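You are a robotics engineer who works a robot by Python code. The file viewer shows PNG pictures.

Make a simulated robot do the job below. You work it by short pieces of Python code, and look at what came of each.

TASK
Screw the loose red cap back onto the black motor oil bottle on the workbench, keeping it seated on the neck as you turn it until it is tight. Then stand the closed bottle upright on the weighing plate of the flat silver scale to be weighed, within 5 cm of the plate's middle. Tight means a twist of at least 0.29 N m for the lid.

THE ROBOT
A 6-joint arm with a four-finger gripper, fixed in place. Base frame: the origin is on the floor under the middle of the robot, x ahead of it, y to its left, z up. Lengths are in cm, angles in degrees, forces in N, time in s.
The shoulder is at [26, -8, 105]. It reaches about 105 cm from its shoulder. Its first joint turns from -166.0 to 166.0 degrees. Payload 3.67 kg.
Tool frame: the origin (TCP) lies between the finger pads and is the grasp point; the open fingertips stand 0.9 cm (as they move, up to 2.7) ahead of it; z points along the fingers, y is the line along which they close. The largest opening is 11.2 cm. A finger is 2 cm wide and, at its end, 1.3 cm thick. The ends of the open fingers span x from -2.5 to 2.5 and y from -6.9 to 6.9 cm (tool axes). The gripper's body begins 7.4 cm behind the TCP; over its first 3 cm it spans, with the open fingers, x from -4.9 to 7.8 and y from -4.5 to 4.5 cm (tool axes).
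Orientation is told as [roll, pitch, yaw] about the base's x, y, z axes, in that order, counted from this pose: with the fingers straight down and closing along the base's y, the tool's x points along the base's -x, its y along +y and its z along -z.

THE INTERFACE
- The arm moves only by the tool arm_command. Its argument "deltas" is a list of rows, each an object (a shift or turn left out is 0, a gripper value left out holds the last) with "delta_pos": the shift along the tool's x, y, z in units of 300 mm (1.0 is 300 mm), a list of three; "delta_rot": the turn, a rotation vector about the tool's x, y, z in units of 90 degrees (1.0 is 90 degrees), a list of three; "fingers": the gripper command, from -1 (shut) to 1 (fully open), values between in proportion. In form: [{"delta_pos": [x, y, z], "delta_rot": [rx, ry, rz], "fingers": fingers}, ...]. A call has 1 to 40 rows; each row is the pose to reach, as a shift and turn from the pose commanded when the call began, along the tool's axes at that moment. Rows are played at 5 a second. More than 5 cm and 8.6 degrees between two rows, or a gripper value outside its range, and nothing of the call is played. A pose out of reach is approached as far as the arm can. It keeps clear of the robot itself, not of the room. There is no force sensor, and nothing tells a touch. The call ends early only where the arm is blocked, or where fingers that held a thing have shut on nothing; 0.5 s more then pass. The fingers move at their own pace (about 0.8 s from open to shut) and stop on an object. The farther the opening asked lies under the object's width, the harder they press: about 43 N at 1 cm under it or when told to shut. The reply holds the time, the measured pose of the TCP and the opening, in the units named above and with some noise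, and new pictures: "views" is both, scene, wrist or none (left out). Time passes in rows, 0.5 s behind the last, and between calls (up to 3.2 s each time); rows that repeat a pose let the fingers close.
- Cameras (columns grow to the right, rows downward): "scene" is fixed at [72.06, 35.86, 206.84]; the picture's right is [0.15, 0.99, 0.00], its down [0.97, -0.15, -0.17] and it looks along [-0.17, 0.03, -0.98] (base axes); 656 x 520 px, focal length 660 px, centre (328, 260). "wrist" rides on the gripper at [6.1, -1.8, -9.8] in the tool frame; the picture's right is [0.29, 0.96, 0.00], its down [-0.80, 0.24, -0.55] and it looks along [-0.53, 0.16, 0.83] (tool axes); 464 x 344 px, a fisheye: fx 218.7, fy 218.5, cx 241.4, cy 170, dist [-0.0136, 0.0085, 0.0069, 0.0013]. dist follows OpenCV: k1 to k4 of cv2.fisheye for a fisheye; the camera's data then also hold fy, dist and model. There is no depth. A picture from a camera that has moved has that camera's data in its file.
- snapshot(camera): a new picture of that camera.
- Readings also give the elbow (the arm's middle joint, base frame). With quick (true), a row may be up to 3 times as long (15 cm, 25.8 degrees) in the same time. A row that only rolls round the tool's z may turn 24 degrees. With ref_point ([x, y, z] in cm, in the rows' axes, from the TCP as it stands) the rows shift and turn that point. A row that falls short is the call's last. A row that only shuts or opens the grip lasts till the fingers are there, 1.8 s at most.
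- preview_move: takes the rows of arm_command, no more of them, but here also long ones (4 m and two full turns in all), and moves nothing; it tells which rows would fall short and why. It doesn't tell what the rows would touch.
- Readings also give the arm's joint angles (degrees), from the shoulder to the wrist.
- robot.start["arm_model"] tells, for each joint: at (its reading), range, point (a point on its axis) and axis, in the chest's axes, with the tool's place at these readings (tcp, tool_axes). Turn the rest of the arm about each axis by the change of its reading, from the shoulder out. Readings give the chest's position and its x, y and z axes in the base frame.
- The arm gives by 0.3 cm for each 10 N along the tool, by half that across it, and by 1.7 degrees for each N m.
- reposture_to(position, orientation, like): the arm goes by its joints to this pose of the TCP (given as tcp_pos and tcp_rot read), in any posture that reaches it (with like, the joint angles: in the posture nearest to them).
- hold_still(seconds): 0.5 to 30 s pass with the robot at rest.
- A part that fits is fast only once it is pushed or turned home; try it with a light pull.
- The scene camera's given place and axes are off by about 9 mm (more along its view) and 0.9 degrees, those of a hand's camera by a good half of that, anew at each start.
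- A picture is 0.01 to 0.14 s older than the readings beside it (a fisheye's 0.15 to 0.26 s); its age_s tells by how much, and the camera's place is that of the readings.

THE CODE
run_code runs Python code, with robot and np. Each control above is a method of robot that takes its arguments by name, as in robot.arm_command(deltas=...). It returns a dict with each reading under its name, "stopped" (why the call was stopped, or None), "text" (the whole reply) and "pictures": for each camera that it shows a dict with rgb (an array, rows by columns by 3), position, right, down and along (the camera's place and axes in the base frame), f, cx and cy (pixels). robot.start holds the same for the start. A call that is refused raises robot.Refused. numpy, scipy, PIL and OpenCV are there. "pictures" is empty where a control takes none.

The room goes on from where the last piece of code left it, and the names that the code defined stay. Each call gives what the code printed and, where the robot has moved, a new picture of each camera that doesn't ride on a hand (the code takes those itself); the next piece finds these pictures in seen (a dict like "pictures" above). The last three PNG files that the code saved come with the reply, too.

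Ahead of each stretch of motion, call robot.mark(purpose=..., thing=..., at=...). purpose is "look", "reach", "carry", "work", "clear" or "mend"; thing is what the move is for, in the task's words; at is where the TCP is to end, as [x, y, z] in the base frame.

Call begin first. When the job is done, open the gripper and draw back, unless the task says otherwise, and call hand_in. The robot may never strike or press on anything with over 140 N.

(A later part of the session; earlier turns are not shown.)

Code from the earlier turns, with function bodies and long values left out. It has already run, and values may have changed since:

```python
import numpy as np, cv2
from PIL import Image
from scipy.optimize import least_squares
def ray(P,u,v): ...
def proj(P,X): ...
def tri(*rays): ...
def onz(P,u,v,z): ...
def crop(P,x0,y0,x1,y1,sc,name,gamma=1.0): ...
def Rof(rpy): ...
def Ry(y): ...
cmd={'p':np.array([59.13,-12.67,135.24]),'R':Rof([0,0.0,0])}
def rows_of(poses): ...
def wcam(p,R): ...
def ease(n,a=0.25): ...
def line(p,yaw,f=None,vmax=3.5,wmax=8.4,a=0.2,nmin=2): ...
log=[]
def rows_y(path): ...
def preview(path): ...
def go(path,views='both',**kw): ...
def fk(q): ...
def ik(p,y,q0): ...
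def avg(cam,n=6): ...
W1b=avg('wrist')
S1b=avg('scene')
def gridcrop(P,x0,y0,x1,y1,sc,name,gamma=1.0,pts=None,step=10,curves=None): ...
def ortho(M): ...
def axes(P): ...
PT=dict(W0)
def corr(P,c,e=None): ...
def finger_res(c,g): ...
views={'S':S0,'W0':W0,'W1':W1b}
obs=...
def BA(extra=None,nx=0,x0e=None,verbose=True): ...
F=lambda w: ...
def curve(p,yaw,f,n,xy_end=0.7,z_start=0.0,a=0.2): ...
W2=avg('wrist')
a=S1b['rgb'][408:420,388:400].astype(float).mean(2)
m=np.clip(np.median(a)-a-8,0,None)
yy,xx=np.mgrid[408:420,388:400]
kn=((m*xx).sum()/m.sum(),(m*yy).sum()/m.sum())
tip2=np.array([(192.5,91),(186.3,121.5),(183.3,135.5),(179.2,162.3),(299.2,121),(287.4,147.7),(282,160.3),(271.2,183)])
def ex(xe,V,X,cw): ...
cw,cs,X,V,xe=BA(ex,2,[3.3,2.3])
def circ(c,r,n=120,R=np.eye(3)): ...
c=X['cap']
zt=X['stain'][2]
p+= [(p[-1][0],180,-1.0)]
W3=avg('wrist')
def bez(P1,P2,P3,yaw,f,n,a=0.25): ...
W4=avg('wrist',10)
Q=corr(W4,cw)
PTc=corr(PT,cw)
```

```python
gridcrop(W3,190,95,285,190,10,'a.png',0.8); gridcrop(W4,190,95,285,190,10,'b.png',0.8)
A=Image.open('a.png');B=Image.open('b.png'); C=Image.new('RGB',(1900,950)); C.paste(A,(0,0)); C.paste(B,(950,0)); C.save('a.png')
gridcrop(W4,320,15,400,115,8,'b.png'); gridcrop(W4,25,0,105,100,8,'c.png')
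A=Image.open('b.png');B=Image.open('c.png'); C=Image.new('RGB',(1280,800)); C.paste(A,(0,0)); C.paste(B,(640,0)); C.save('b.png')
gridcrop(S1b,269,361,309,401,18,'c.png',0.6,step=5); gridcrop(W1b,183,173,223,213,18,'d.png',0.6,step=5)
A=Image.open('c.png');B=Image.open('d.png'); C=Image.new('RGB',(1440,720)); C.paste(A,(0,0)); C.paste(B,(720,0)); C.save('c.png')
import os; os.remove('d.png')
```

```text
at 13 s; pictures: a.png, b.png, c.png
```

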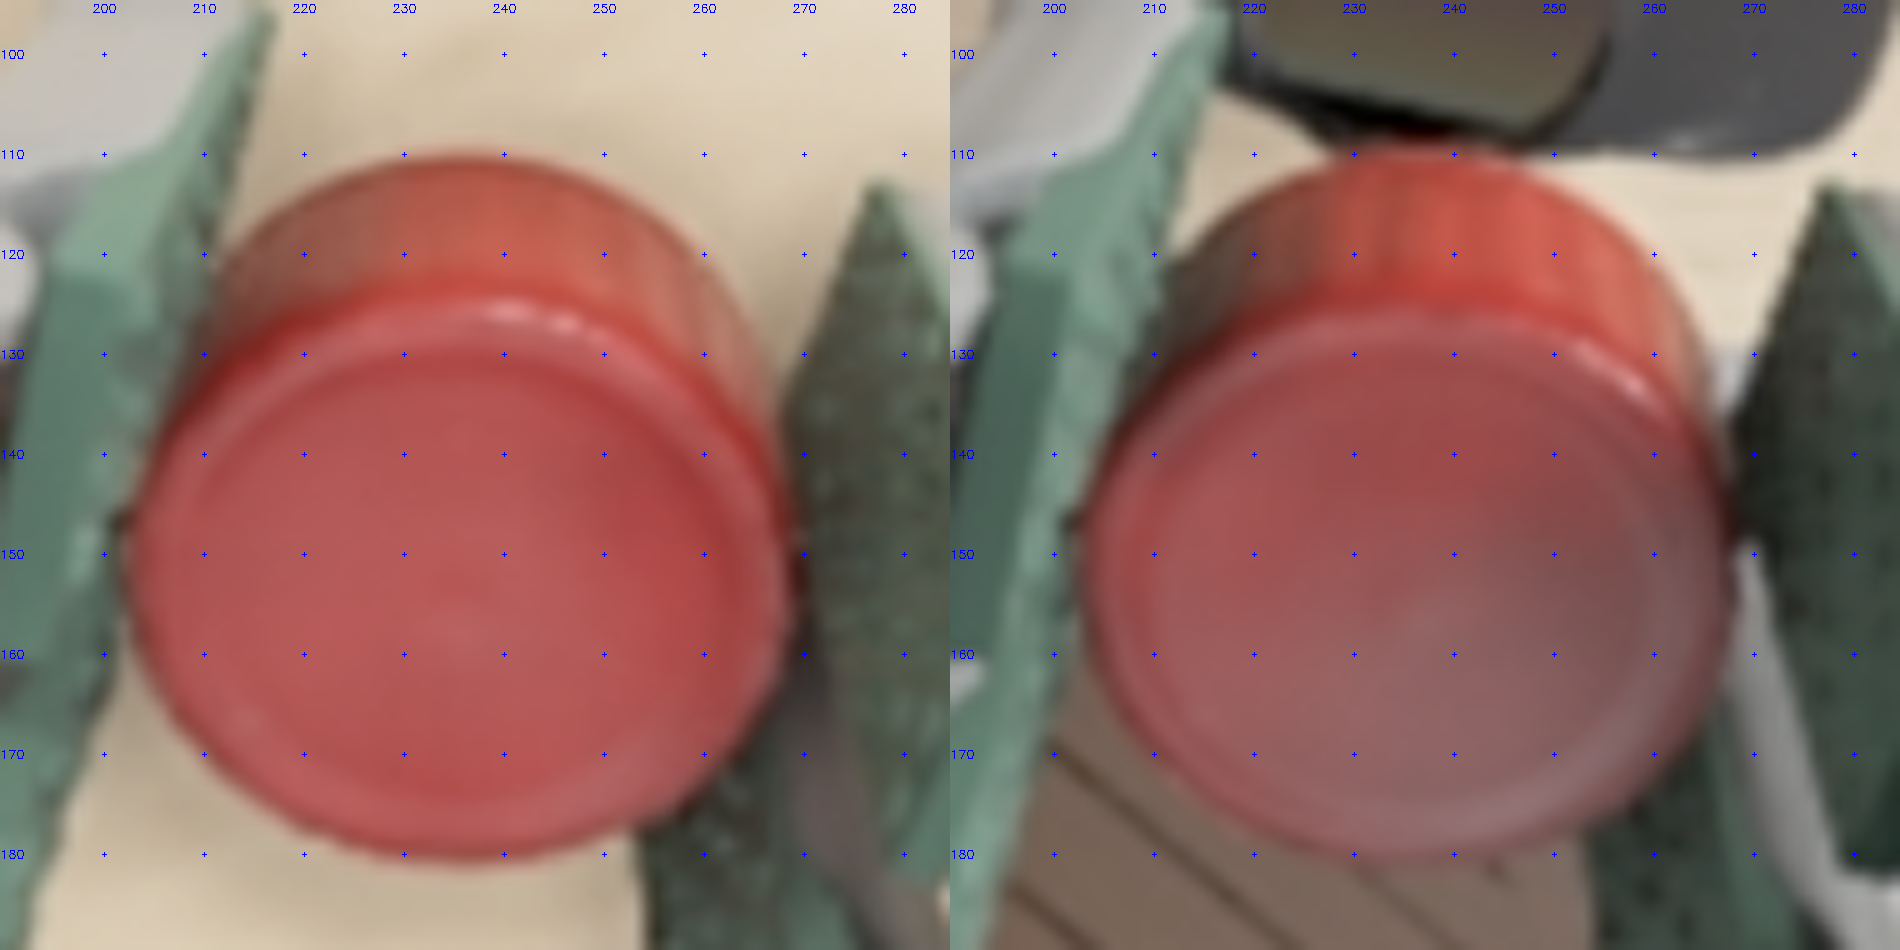

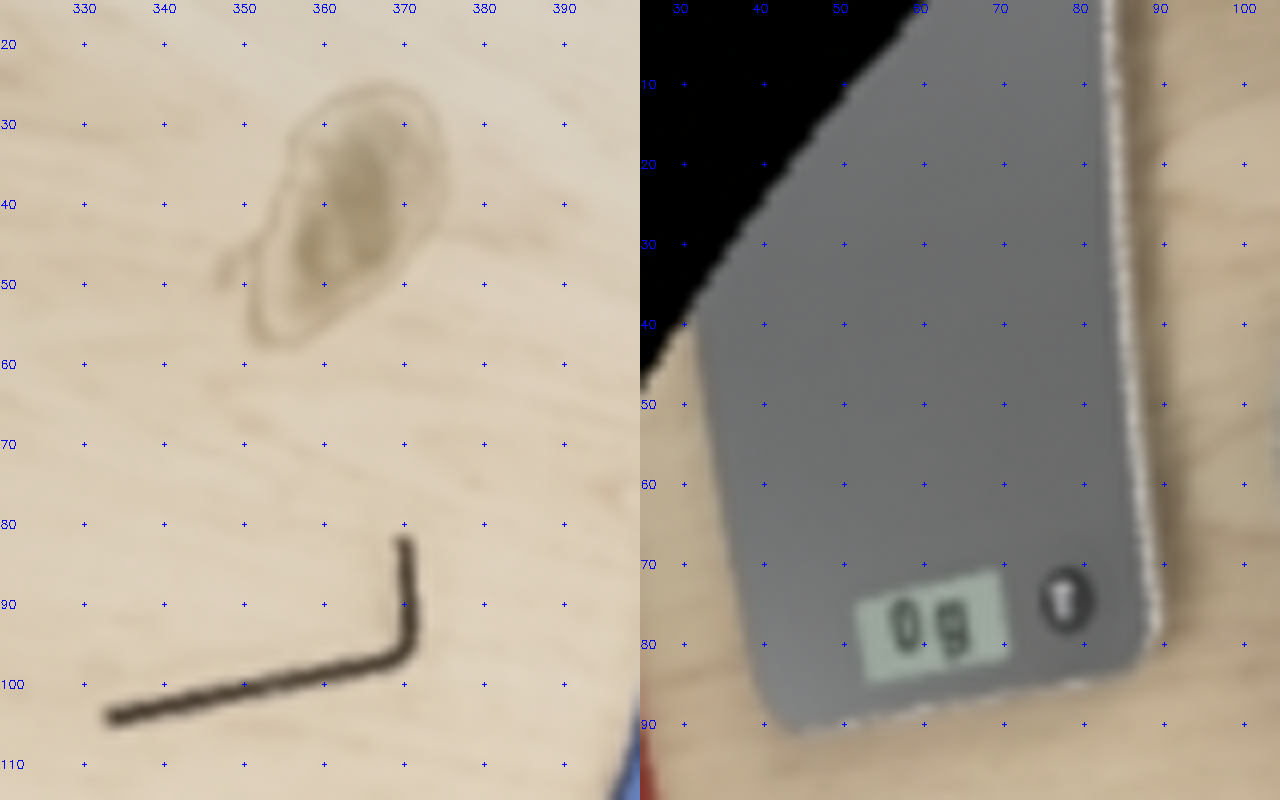

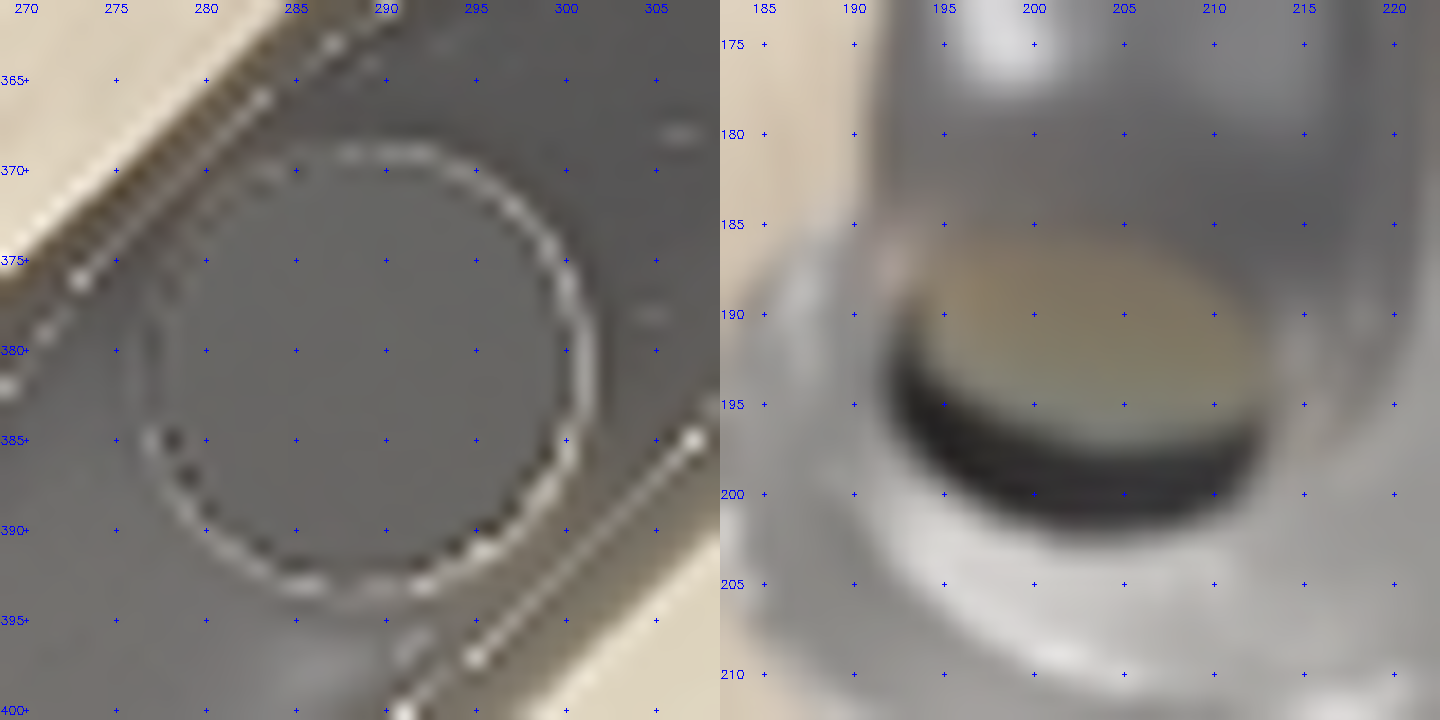

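```python
views['W4']=W4; views['W3']=W3
obs['hexend']['W4']=(332.7,104.3); obs['hexc']['W4']=(369.8,96); obs['hexs']['W4']=(370,81.3); obs['stain']['W4']=(347.8,48.7); obs['T']['W4']=(77.9,74.5)
obs['hexc']['W3']=(417.8,87.3); obs['hexs']['W3']=(402.2,50.3)
obs.pop('neck',None)
rim={'S':[(288.8+12.3*np.cos(t),381.2+12.3*np.sin(t)) for t in np.arange(0,6.2,1.57)],
'W4':[(238,76.2),(230,77.8),(222,83.5),(218.5,92),(246,77.8),(252.5,82.5),(256.5,91),(256.5,97)],
'W1':[(191,193),(193,198.5),(197,201.5),(203,203),(208,202.3),(211.5,200),(213.6,195.5)]}
def ex2(xe,V,X,cw):
    r=[ex(xe[:2],V,X,cw)]
    for v,pts in rim.items():
        for uv in pts:
            q=onz(V[v],*uv,xe[4]); r.append([(np.linalg.norm(q[:2]-xe[2:4])-xe[5])/0.07])
    return np.concatenate(r)
cw,cs,X,V,xe=BA(ex2,6,[3.3,2.3,71.3,30.7,110.5,1.75])
NECK=xe[2:5].copy()
PTc=corr(PT,cw)
# cap in tool frame
bot=[(212,120),(220,113.7),(228,110.7),(236,110),(245,111.2),(253,115),(260,120.5),(264.5,127)]
top=[(202,151),(204,162),(210,171),(220,177.7),(228,180.3),(236,181),(244,180.3),(252,177.7),(260,172.5),(266,164),(269,153)]
def fitc(P,pts,z):
    q=np.array([onz(P,*uv,z) for uv in pts])[:,:2]
    return least_squares(lambda c:np.linalg.norm(q-c[:2],axis=1)-c[2],np.r_[q.mean(0),2]).x
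for z in (2.9,3.1,3.3): print('bot',z,fitc(PTc,bot,z))
for z in (1.0,1.2,1.4): print('top',z,fitc(PTc,top,z))
print([ (np.array(r['tcp_pos'])-r['cmd']['p']) for r in log])
print('neck in tool now',fitc(PTc,rim['W4'],120.42-NECK[2]))
```

```text
cost 37.25548114012649 103 cw [ 0.31  0.25  0.11 -0.25 -0.11  0.37] cs [-0.24 -0.38 -0.22  0.08  0.34 -0.05] cam [ 5.94 -1.42 -9.85]
[[-0.    0.02 -0.    0.01 -0.    0.03]
 [ 0.01  0.01 -0.1  -0.09 -0.01  0.  ]
 [ 0.03 -0.06  0.06  0.08  0.05  0.16]
 [-0.08  0.01  0.07 -0.04  0.08 -0.24]
 [ 0.04  0.01 -0.03  0.01 -0.02  0.03]]
hexend [81.07 13.22 89.97] [0.07 0.08 0.15] {'S': [0.3, 0.1], 'W0': [-0.2, 0.0], 'W1': [0.1, 0.0], 'W4': [0.0, 0.3]}
hexc [89.38  9.62 89.97] [0.07 0.08 0.14] {'S': [-0.0, -0.1], 'W0': [0.1, -0.1], 'W1': [0.0, 0.0], 'W2': [-0.1, 0.3], 'W4': [0.3, -0.1], 'W3': [0.1, -0.2]}
hexs [90.89 12.35 89.98] [0.07 0.08 0.15] {'S': [-0.1, 0.6], 'W0': [-0.1, -0.1], 'W1': [-0.3, 0.1], 'W2': [-0.3, 0.0], 'W4': [0.0, 0.4], 'W3': [-0.1, 0.1]}
stain [90.21 20.83 89.77] [0.07 0.06 0.14] {'S': [-0.0, -0.1], 'W1': [0.0, 0.4], 'W2': [0.2, -0.2], 'W4': [-0.3, 0.1]}
cap [81.23 20.49 91.8 ] [0.06 0.06 0.17] {'S': [0.1, 0.1], 'W0': [0.4, 0.2], 'W1': [0.5, -0.3], 'W2': [-0.1, -0.0]}
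T [48.28 54.99 91.58] [0.15 0.16 0.2 ] {'S': [0.5, 0.2], 'W0': [-0.2, -0.1], 'W1': [-0.3, -0.6], 'W2': [0.8, 1.0], 'W4': [-0.3, -0.5]}
knot [79.43 46.54 89.77] [0.09 0.12 0.15] {'S': [-0.5, -0.5], 'W1': [0.5, 0.3], 'W2': [-0.3, -0.7]}
extra [  3.29   2.36  71.36  30.59 110.8    1.74] [0.02 0.09 0.06 0.06 0.14 0.02]
bot 2.9 [-0.14  0.01  2.02]
bot 3.1 [-0.24  0.04  2.05]
bot 3.3 [-0.33  0.06  2.09]
top 1.0 [-0.14  0.03  1.93]
top 1.2 [-0.25  0.06  1.96]
top 1.4 [-0.36  0.08  2.  ]
[array([-0.12,  0.03,  0.21]), array([-0.2 , -0.1 ,  0.08]), array([-0.11,  0.1 ,  0.1 ]), array([ 0.07, -0.11,  0.19])]
neck in tool now [ 1.11 -0.31  1.74]
at 13 s; pictures: none, as the robot has not moved
```

```python
p=bez((71.2,30.5,119),(71.42,30.73,118),(71.42,30.73,113.0),212,-1.0,8,a=0.4)
r5=go(p,views='wrist')
W5=avg('wrist',8)
gridcrop(W5,140,60,340,200,6,'a.png',0.6,step=10)
```

```text
clock: 14.6
tcp_pos: [71.23, 30.75, 115.07]
tcp_rot: [1.1, 0.7, -147.9]
opening: 3.75
joint angles: [-47.7, 24.5, 0.0, 76.7, -1.2, 78.5, -164.1]
elbow: [40.17, 7.86, 141.94]
joints allow a turn about the tool's z of: [330.0, 0.0]
chest position: [26.11, 0.04, 104.93]
chest axes: [[1.0, 0.0001, -0.0003], [-0.0001, 1.0, -0.0001], [0.0003, 0.0001, 1.0]]
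cmd [ 71.42  30.73 113.  ] 212.0
wrist [0. 0. 0.] 6.541938860815048 [ 75.15  35.67 124.83]
at 15 s; pictures: scene, a.png
```

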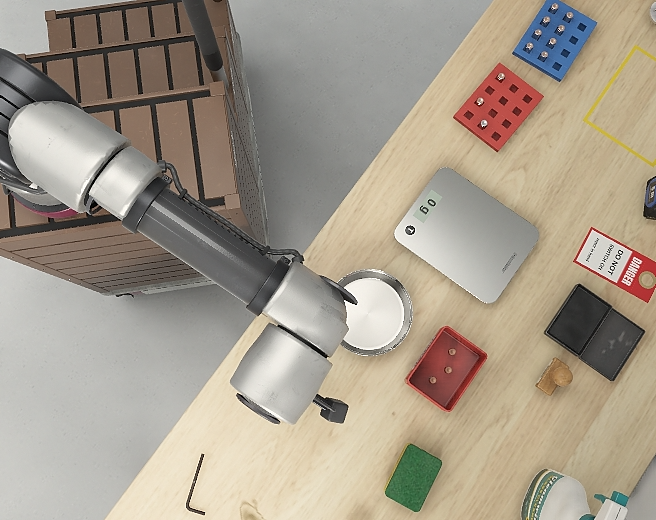

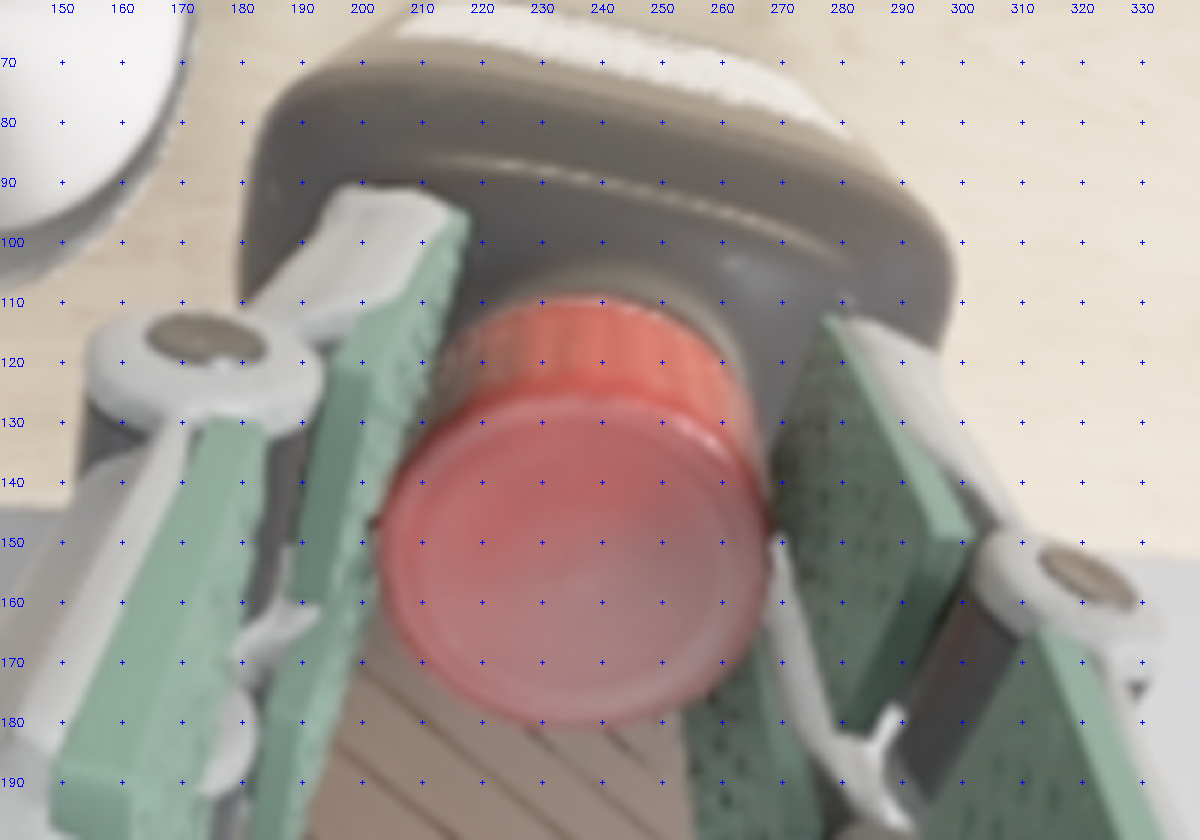

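```python
Q5=corr(W5,cw)
def stretch(P,lo,hi):
    Q=dict(P); Q['rgb']=np.clip((P['rgb'].astype(float)-lo)/(hi-lo)*255,0,255).astype(np.uint8); return Q
W5=avg('wrist',20)
gridcrop(stretch(W5,20,130),200,85,285,145,14,'a.png',1,step=5)
gridcrop(stretch(W5,20,130),200,85,285,145,14,'b.png',1,step=0,curves=[(proj(Q5,circ(NECK,1.74)),(0,255,0)),(proj(Q5,circ(NECK-[0,0,1.2],1.8)),(0,255,255))])
Image.fromarray(W5['rgb']).resize((1392,1032),Image.BICUBIC).save('w.png')
print({k:proj(Q5,X[k]).round(1).tolist() for k in X})
```

```text
wrist [0. 0. 0.] 7.032266118874296 [ 75.15  35.67 124.83]
{'hexend': [[340.9, 120.6]], 'hexc': [[380.5, 110.4]], 'hexs': [[381.1, 95.1]], 'stain': [[358.6, 58.9]], 'cap': [[325.7, 91.7]], 'T': [[59.7, 87.4]], 'knot': [[206.8, -24.5]]}
at 15 s; pictures: a.png, b.png, w.png
```

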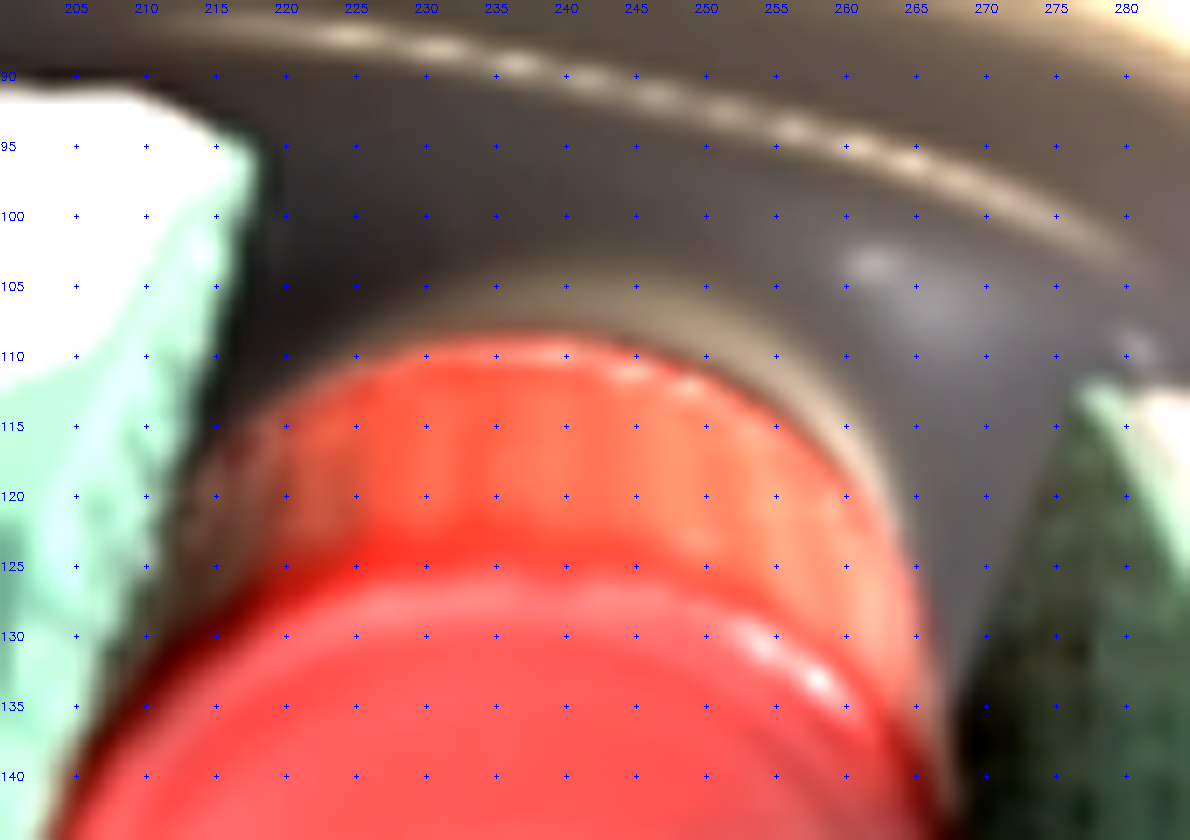

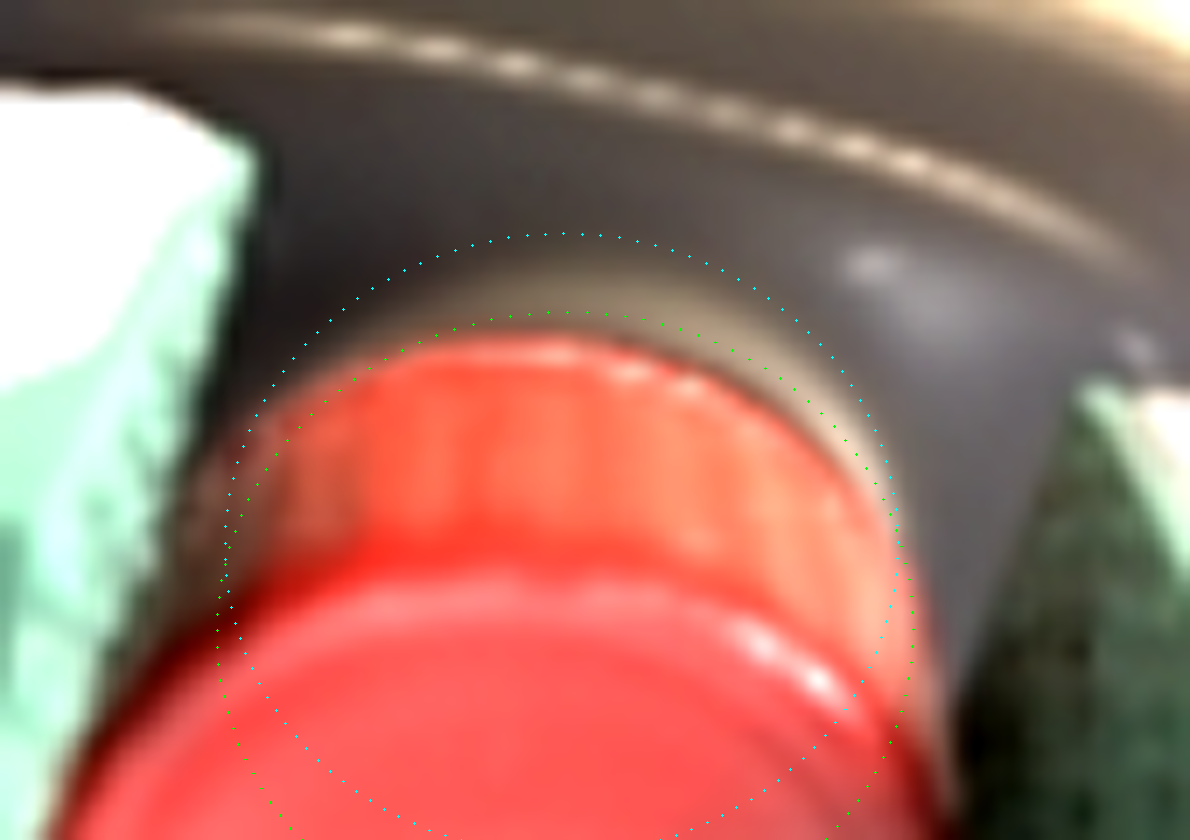

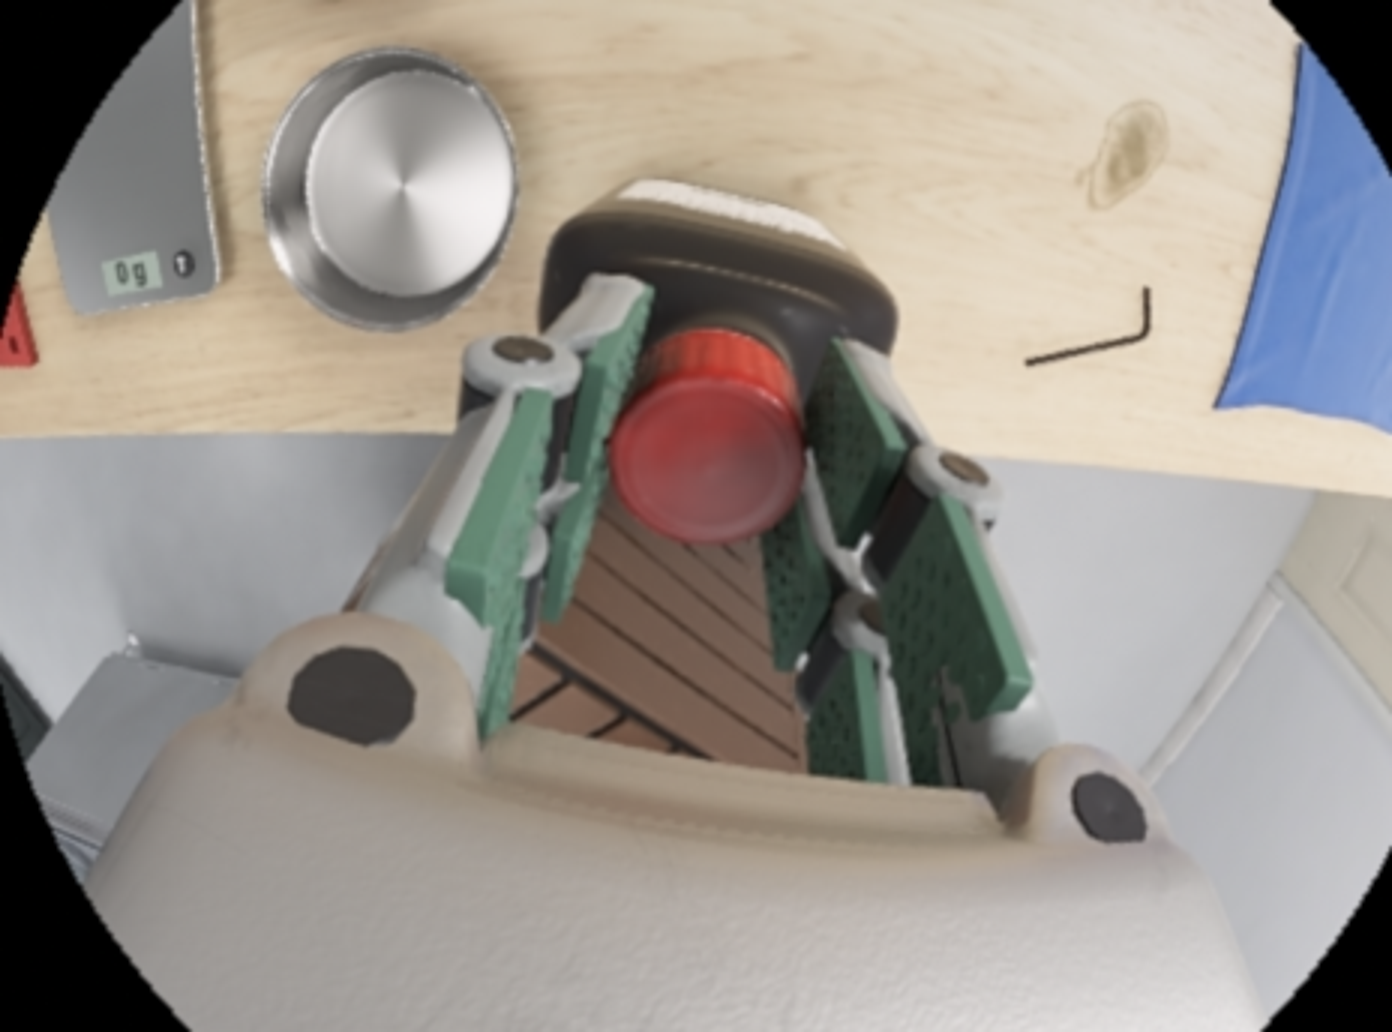

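```python
robot.mark(purpose='work',thing='red cap',at=[71.5,30.6,114.4])
P_=lambda x,y,z,yaw=212,f=-1.0:(np.array([x,y,z],float),yaw,f)
p=[P_(71.45,30.72,114.0),P_(71.53,30.68,114.9),P_(71.62,30.64,115.05),P_(71.62,30.64,114.85),P_(71.62,30.64,114.55),P_(71.62,30.64,114.3)]
r6=go(p,views='wrist')
W6=avg('wrist',15); Q6=corr(W6,cw)
gridcrop(stretch(W6,20,130),200,85,285,145,14,'b.png',1,step=5,curves=[(proj(Q6,circ(NECK,1.74)),(0,255,0)),(proj(Q6,circ(NECK-[0,0,1.2],1.8)),(0,255,255))])
```

```text
clock: 16.3
tcp_pos: [71.48, 30.61, 114.41]
tcp_rot: [0.2, -0.2, -147.9]
opening: 3.75
joint angles: [-47.1, 24.7, 0.0, 76.7, -0.2, 78.6, -164.9]
elbow: [40.6, 7.82, 141.9]
joints allow a turn about the tool's z of: [330.0, 0.0]
chest position: [26.19, 0.03, 104.92]
chest axes: [[1.0, 0.0, -0.0015], [0.0, 1.0, -0.0007], [0.0015, 0.0007, 1.0]]
cmd [ 71.62  30.64 114.3 ] 212
wrist [0. 0. 0.] 7.845610143013394 [ 75.47  35.31 124.29]
at 16 s; pictures: scene, b.png
```

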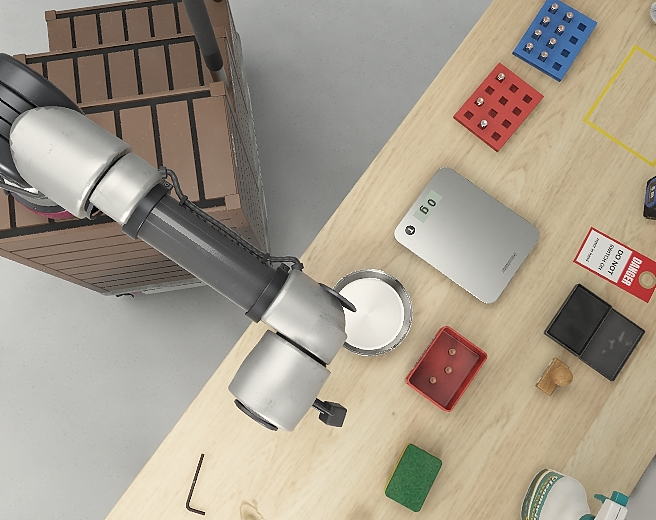

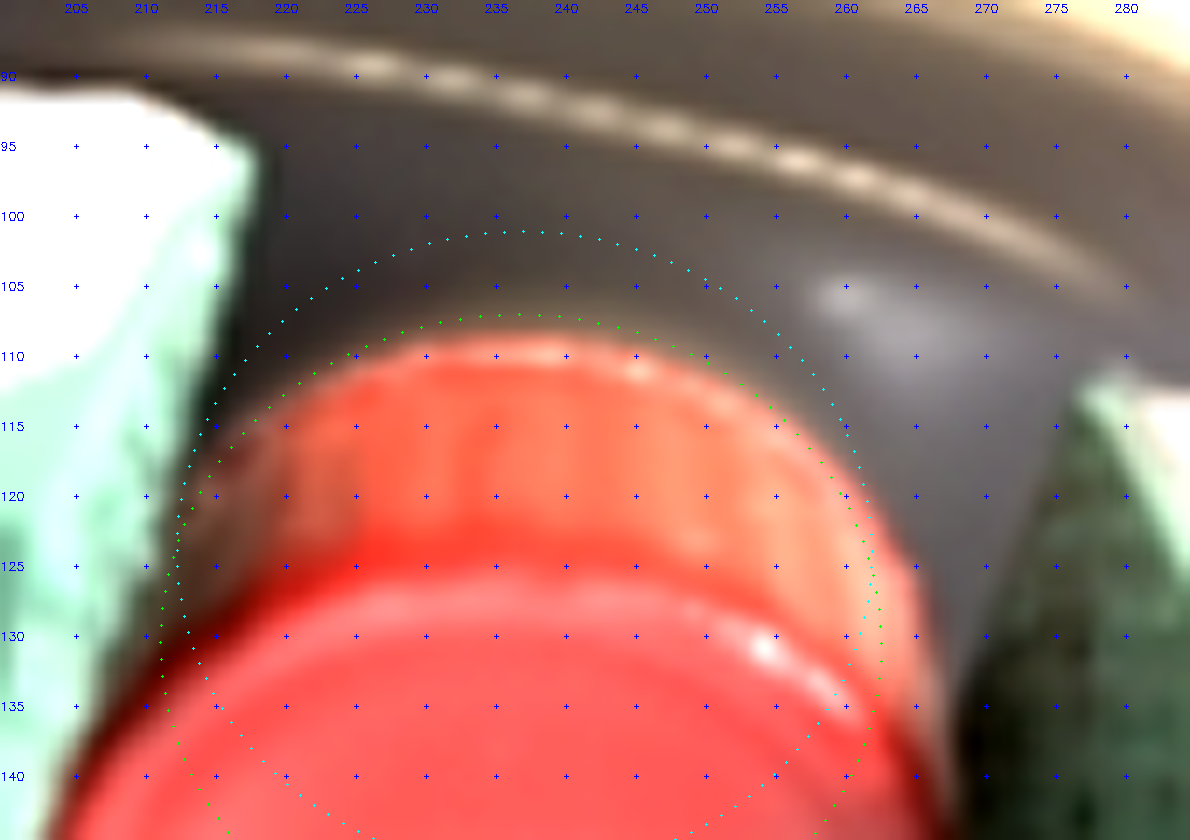

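```python
robot.mark(purpose='work',thing='red cap',at=[71.5,30.6,113.4])
r7=go([P_(71.62,30.64,113.9),P_(71.62,30.64,113.4),P_(71.62,30.64,112.95)],views='wrist')
W7=avg('wrist',10); Q7=corr(W7,cw)
gridcrop(W7,140,50,340,200,6,'a.png',0.6,step=10)
```

```text
clock: 17.3
tcp_pos: [71.47, 30.73, 113.46]
tcp_rot: [-0.3, -0.1, -147.8]
opening: 3.75
joint angles: [-47.0, 25.0, 0.0, 77.7, 0.3, 77.3, -165.2]
elbow: [40.52, 8.01, 141.65]
joints allow a turn about the tool's z of: [330.0, 0.0]
chest position: [26.17, 0.01, 104.93]
chest axes: [[1.0, 0.0, -0.0013], [0.0, 1.0, -0.0005], [0.0013, 0.0005, 1.0]]
cmd [ 71.62  30.64 112.95] 212
wrist [0. 0. 0.] 7.898616571039306 [ 75.63  35.28 123.33]
at 17 s; pictures: scene, a.png
```

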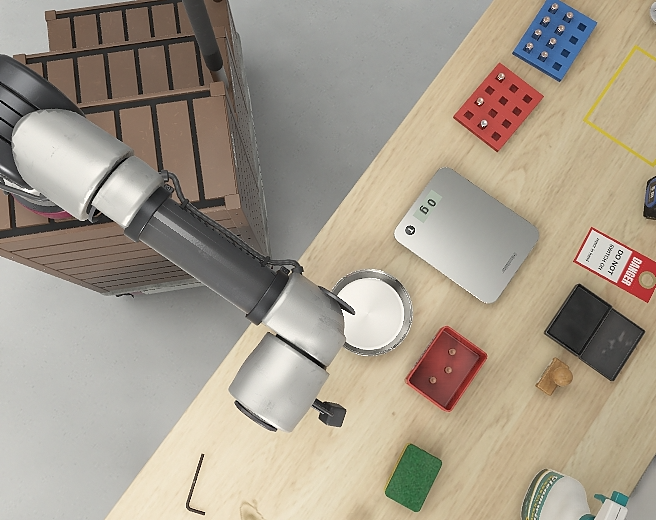

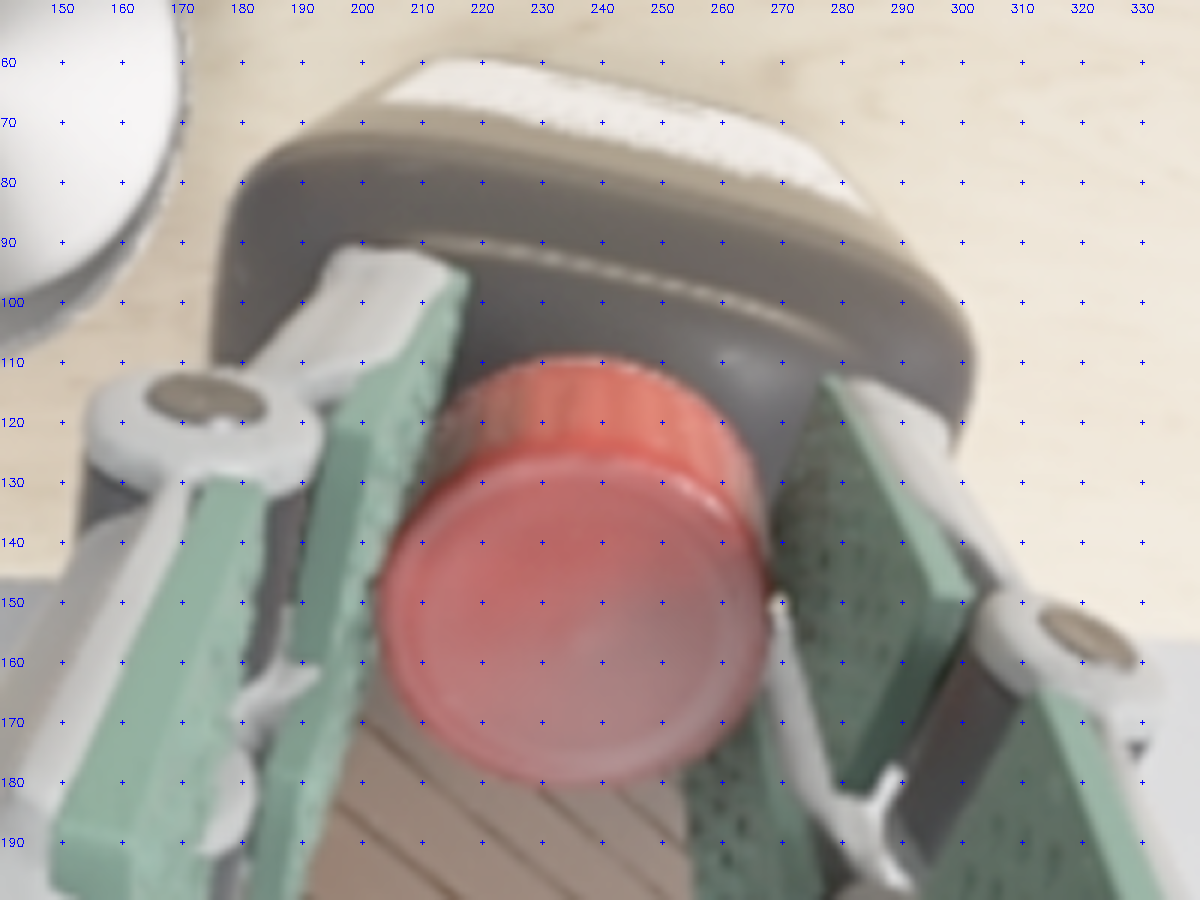

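```python
off=np.array([-0.08,0,0]); Cc=cmd['p']+cmd['R']@off+np.array([0,0.03,0])
def turn(y1,z0,z1,step=8.5):
    y0=cmd['yaw']; n=int(np.ceil(abs(y1-y0)/step)); out=[]
    for i in range(1,n+1):
        y=y0+(y1-y0)*i/n; p=Cc-Ry(y)@off; p[2]=z0+(z1-z0)*i/n; out.append((p,y,-1.0))
    return out
def topview(P,c,z,half=12,res=30):
    g=np.arange(-half*res,half*res)/res; xx,yy=np.meshgrid(g,g,indexing='ij')
    uv=proj(P,np.stack([c[0]+xx.ravel(),c[1]+yy.ravel(),np.full(xx.size,z)],1)).astype(np.float32).reshape(*xx.shape,2)
    return cv2.remap(P['rgb'],uv[...,0],uv[...,1],cv2.INTER_CUBIC)
def bottleview(Ps,name,z=104.5):
    ref=topview(corr(S1b,cs),NECK,z,9,30); m=(ref.astype(int).sum(2)<330).astype(np.uint8)
    cn=max(cv2.findContours(m,cv2.RETR_EXTERNAL,cv2.CHAIN_APPROX_NONE)[0],key=cv2.contourArea)
    ims=[]
    for P in Ps:
        im=topview(corr(P,cw),NECK,z,9,30); im=(255*(im/255.)**0.7).astype(np.uint8); cv2.drawContours(im,[cn],-1,(0,255,0),1); ims.append(im)
    Image.fromarray(np.hstack(ims)).save(name)
robot.mark(purpose='work',thing='red cap',at=[71.4,30.6,113.2])
r8=go(turn(-26,112.7,112.5))
W8=avg('wrist',8)
bottleview([W7,W8],'a.png'); Image.fromarray(W8['rgb']).resize((928,688),Image.BICUBIC).save('w.png')
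```

```text
clock: 23.5
tcp_pos: [71.48, 30.68, 113.24]
tcp_rot: [-0.7, -0.2, -25.8]
opening: 3.75
joint angles: [-47.3, 25.3, 0.0, 77.7, -0.4, 77.5, 73.2]
elbow: [40.84, 8.0, 141.57]
joints allow a turn about the tool's z of: [100.0, -240.0]
chest position: [26.15, -0.0, 104.94]
chest axes: [[1.0, 0.0, -0.0012], [0.0, 1.0, -0.0003], [0.0012, 0.0003, 1.0]]
cmd [ 71.48  30.66 112.5 ] -26.0
wrist [0. 0. 0.] 4.560132774476957 [ 65.06  31.66 123.09]
at 23 s; pictures: scene, a.png, w.png
```

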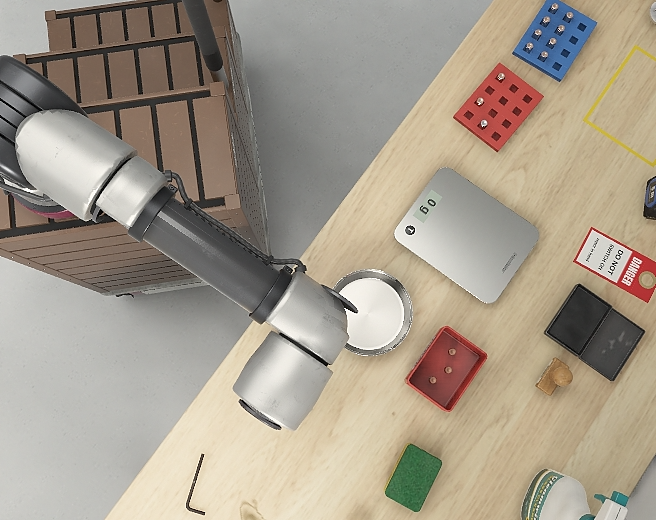

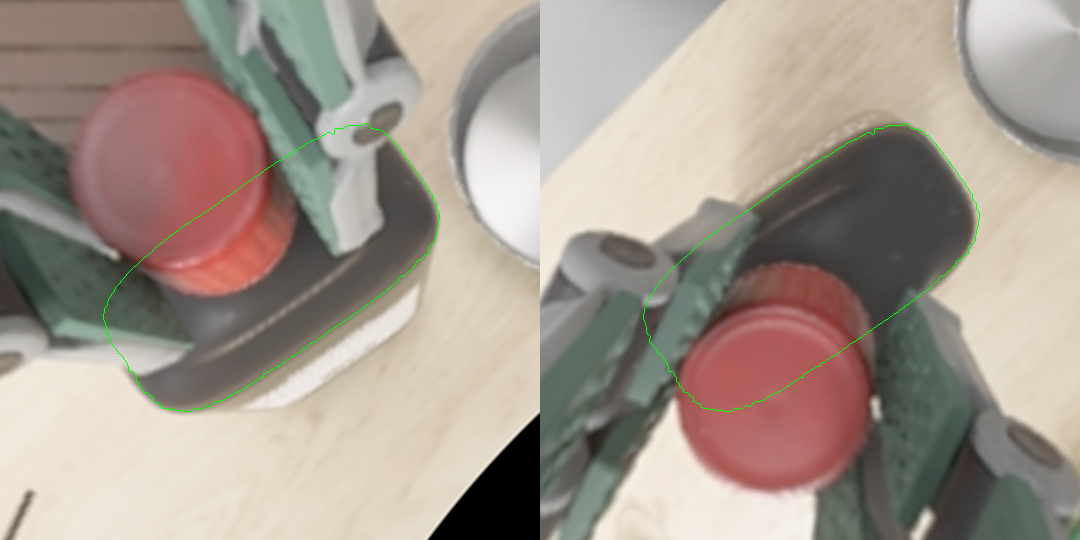

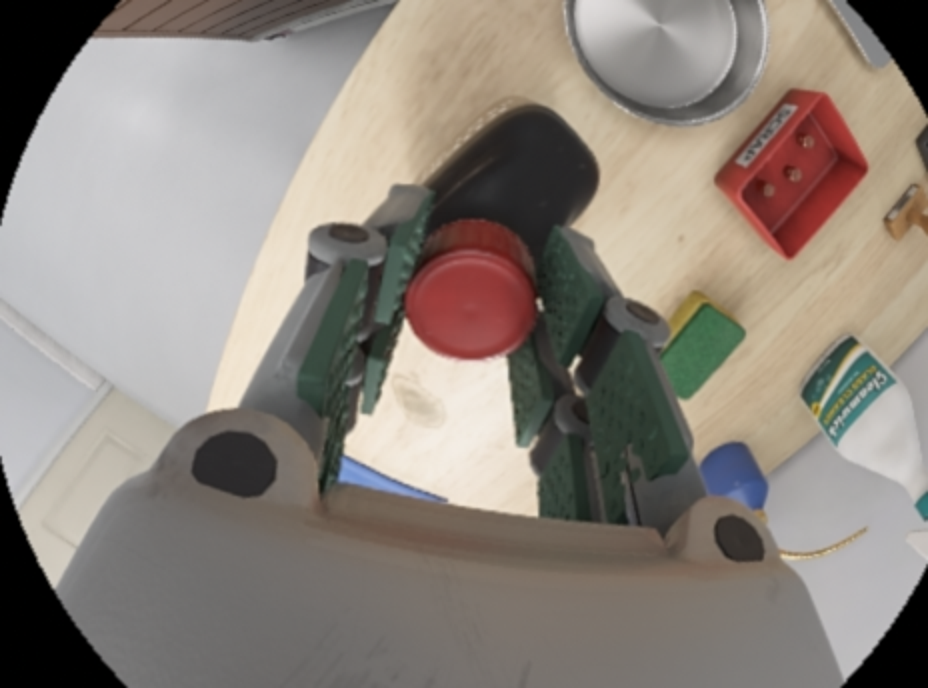

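```python
r9=go(turn(-85,112.48,112.42),views='wrist')
W9=avg('wrist',8)
bottleview([W8,W9],'a.png'); Image.fromarray(W9['rgb']).resize((928,688),Image.BICUBIC).save('w.png')
```

```text
clock: 25.2
tcp_pos: [71.52, 30.71, 113.2]
tcp_rot: [-0.4, 0.0, -84.4]
opening: 3.75
joint angles: [-47.0, 25.3, 0.0, 77.7, 0.1, 77.3, 131.4]
elbow: [40.85, 7.81, 141.75]
joints allow a turn about the tool's z of: [40.0, -300.0]
chest position: [26.14, -0.01, 104.94]
chest axes: [[1.0, 0.0, -0.001], [0.0, 1.0, -0.0003], [0.001, 0.0003, 1.0]]
cmd [ 71.55  30.71 112.42] -85.0
wrist [0. 0. 0.] 8.51683782648206 [ 69.03  36.55 122.95]
at 25 s; pictures: scene, a.png, w.png
```

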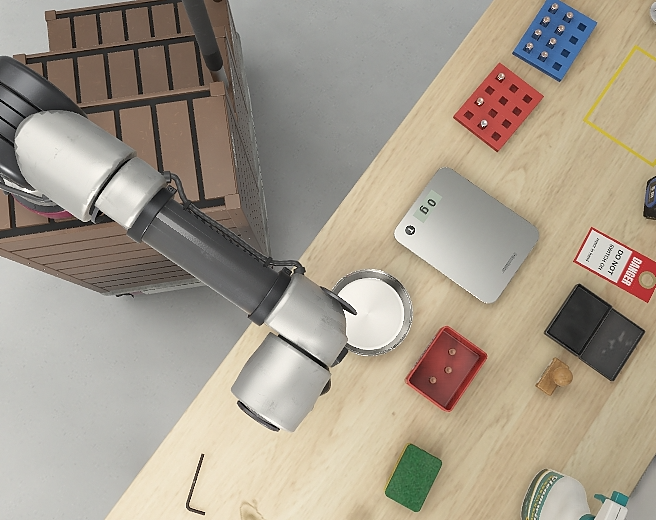

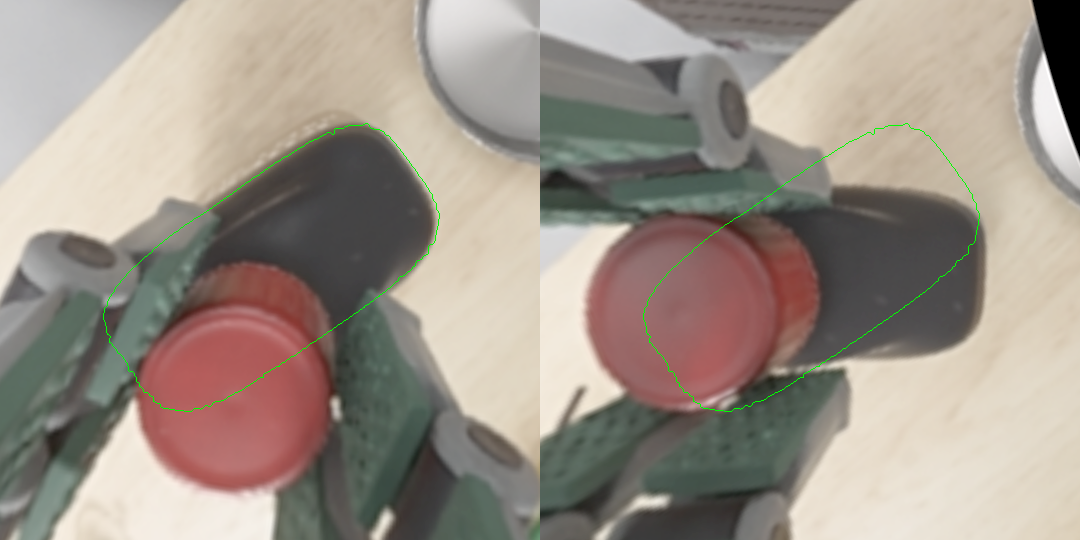

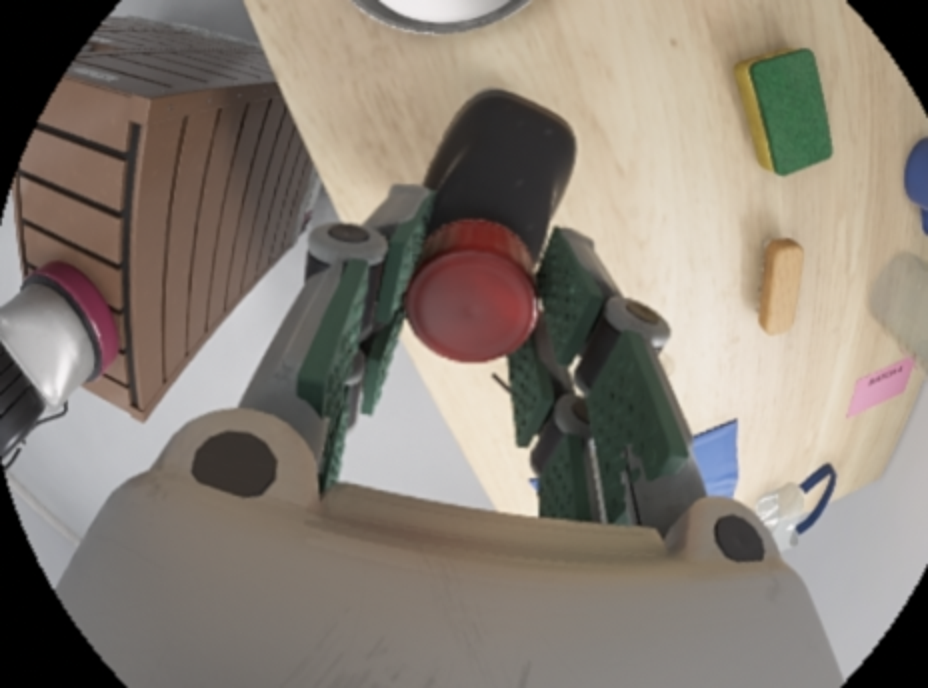

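```python
p0=cmd['p'].copy()
p=[(np.r_[p0[:2],112.0],-85,-1.0),(np.r_[p0[:2],111.55],-85,-1.0)]+turn(-113,111.5,111.45,step=7)
r10=go(p,views='wrist')
W10=avg('wrist',8)
bottleview([W9,W10],'a.png'); Image.fromarray(np.hstack([W9['rgb'][20:200,170:320],W10['rgb'][20:200,170:320]])).resize((1200,720),Image.BICUBIC).save('w.png')
```

```text
clock: 26.7
tcp_pos: [71.41, 30.65, 113.14]
tcp_rot: [0.1, 0.3, -111.8]
opening: 3.75
joint angles: [-47.0, 25.0, 0.0, 78.4, 0.0, 76.3, 158.8]
elbow: [40.7, 7.61, 142.12]
joints allow a turn about the tool's z of: [10.0, -330.0]
chest position: [26.03, -0.0, 104.89]
chest axes: [[1.0, 0.0, -0.0005], [0.0, 1.0, 0.0001], [0.0005, -0.0001, 1.0]]
cmd [ 71.58  30.7  111.45] -113.0
wrist [0. 0. 0.] 7.114074860012806 [ 71.9   36.86 122.91]
at 27 s; pictures: scene, a.png, w.png
```

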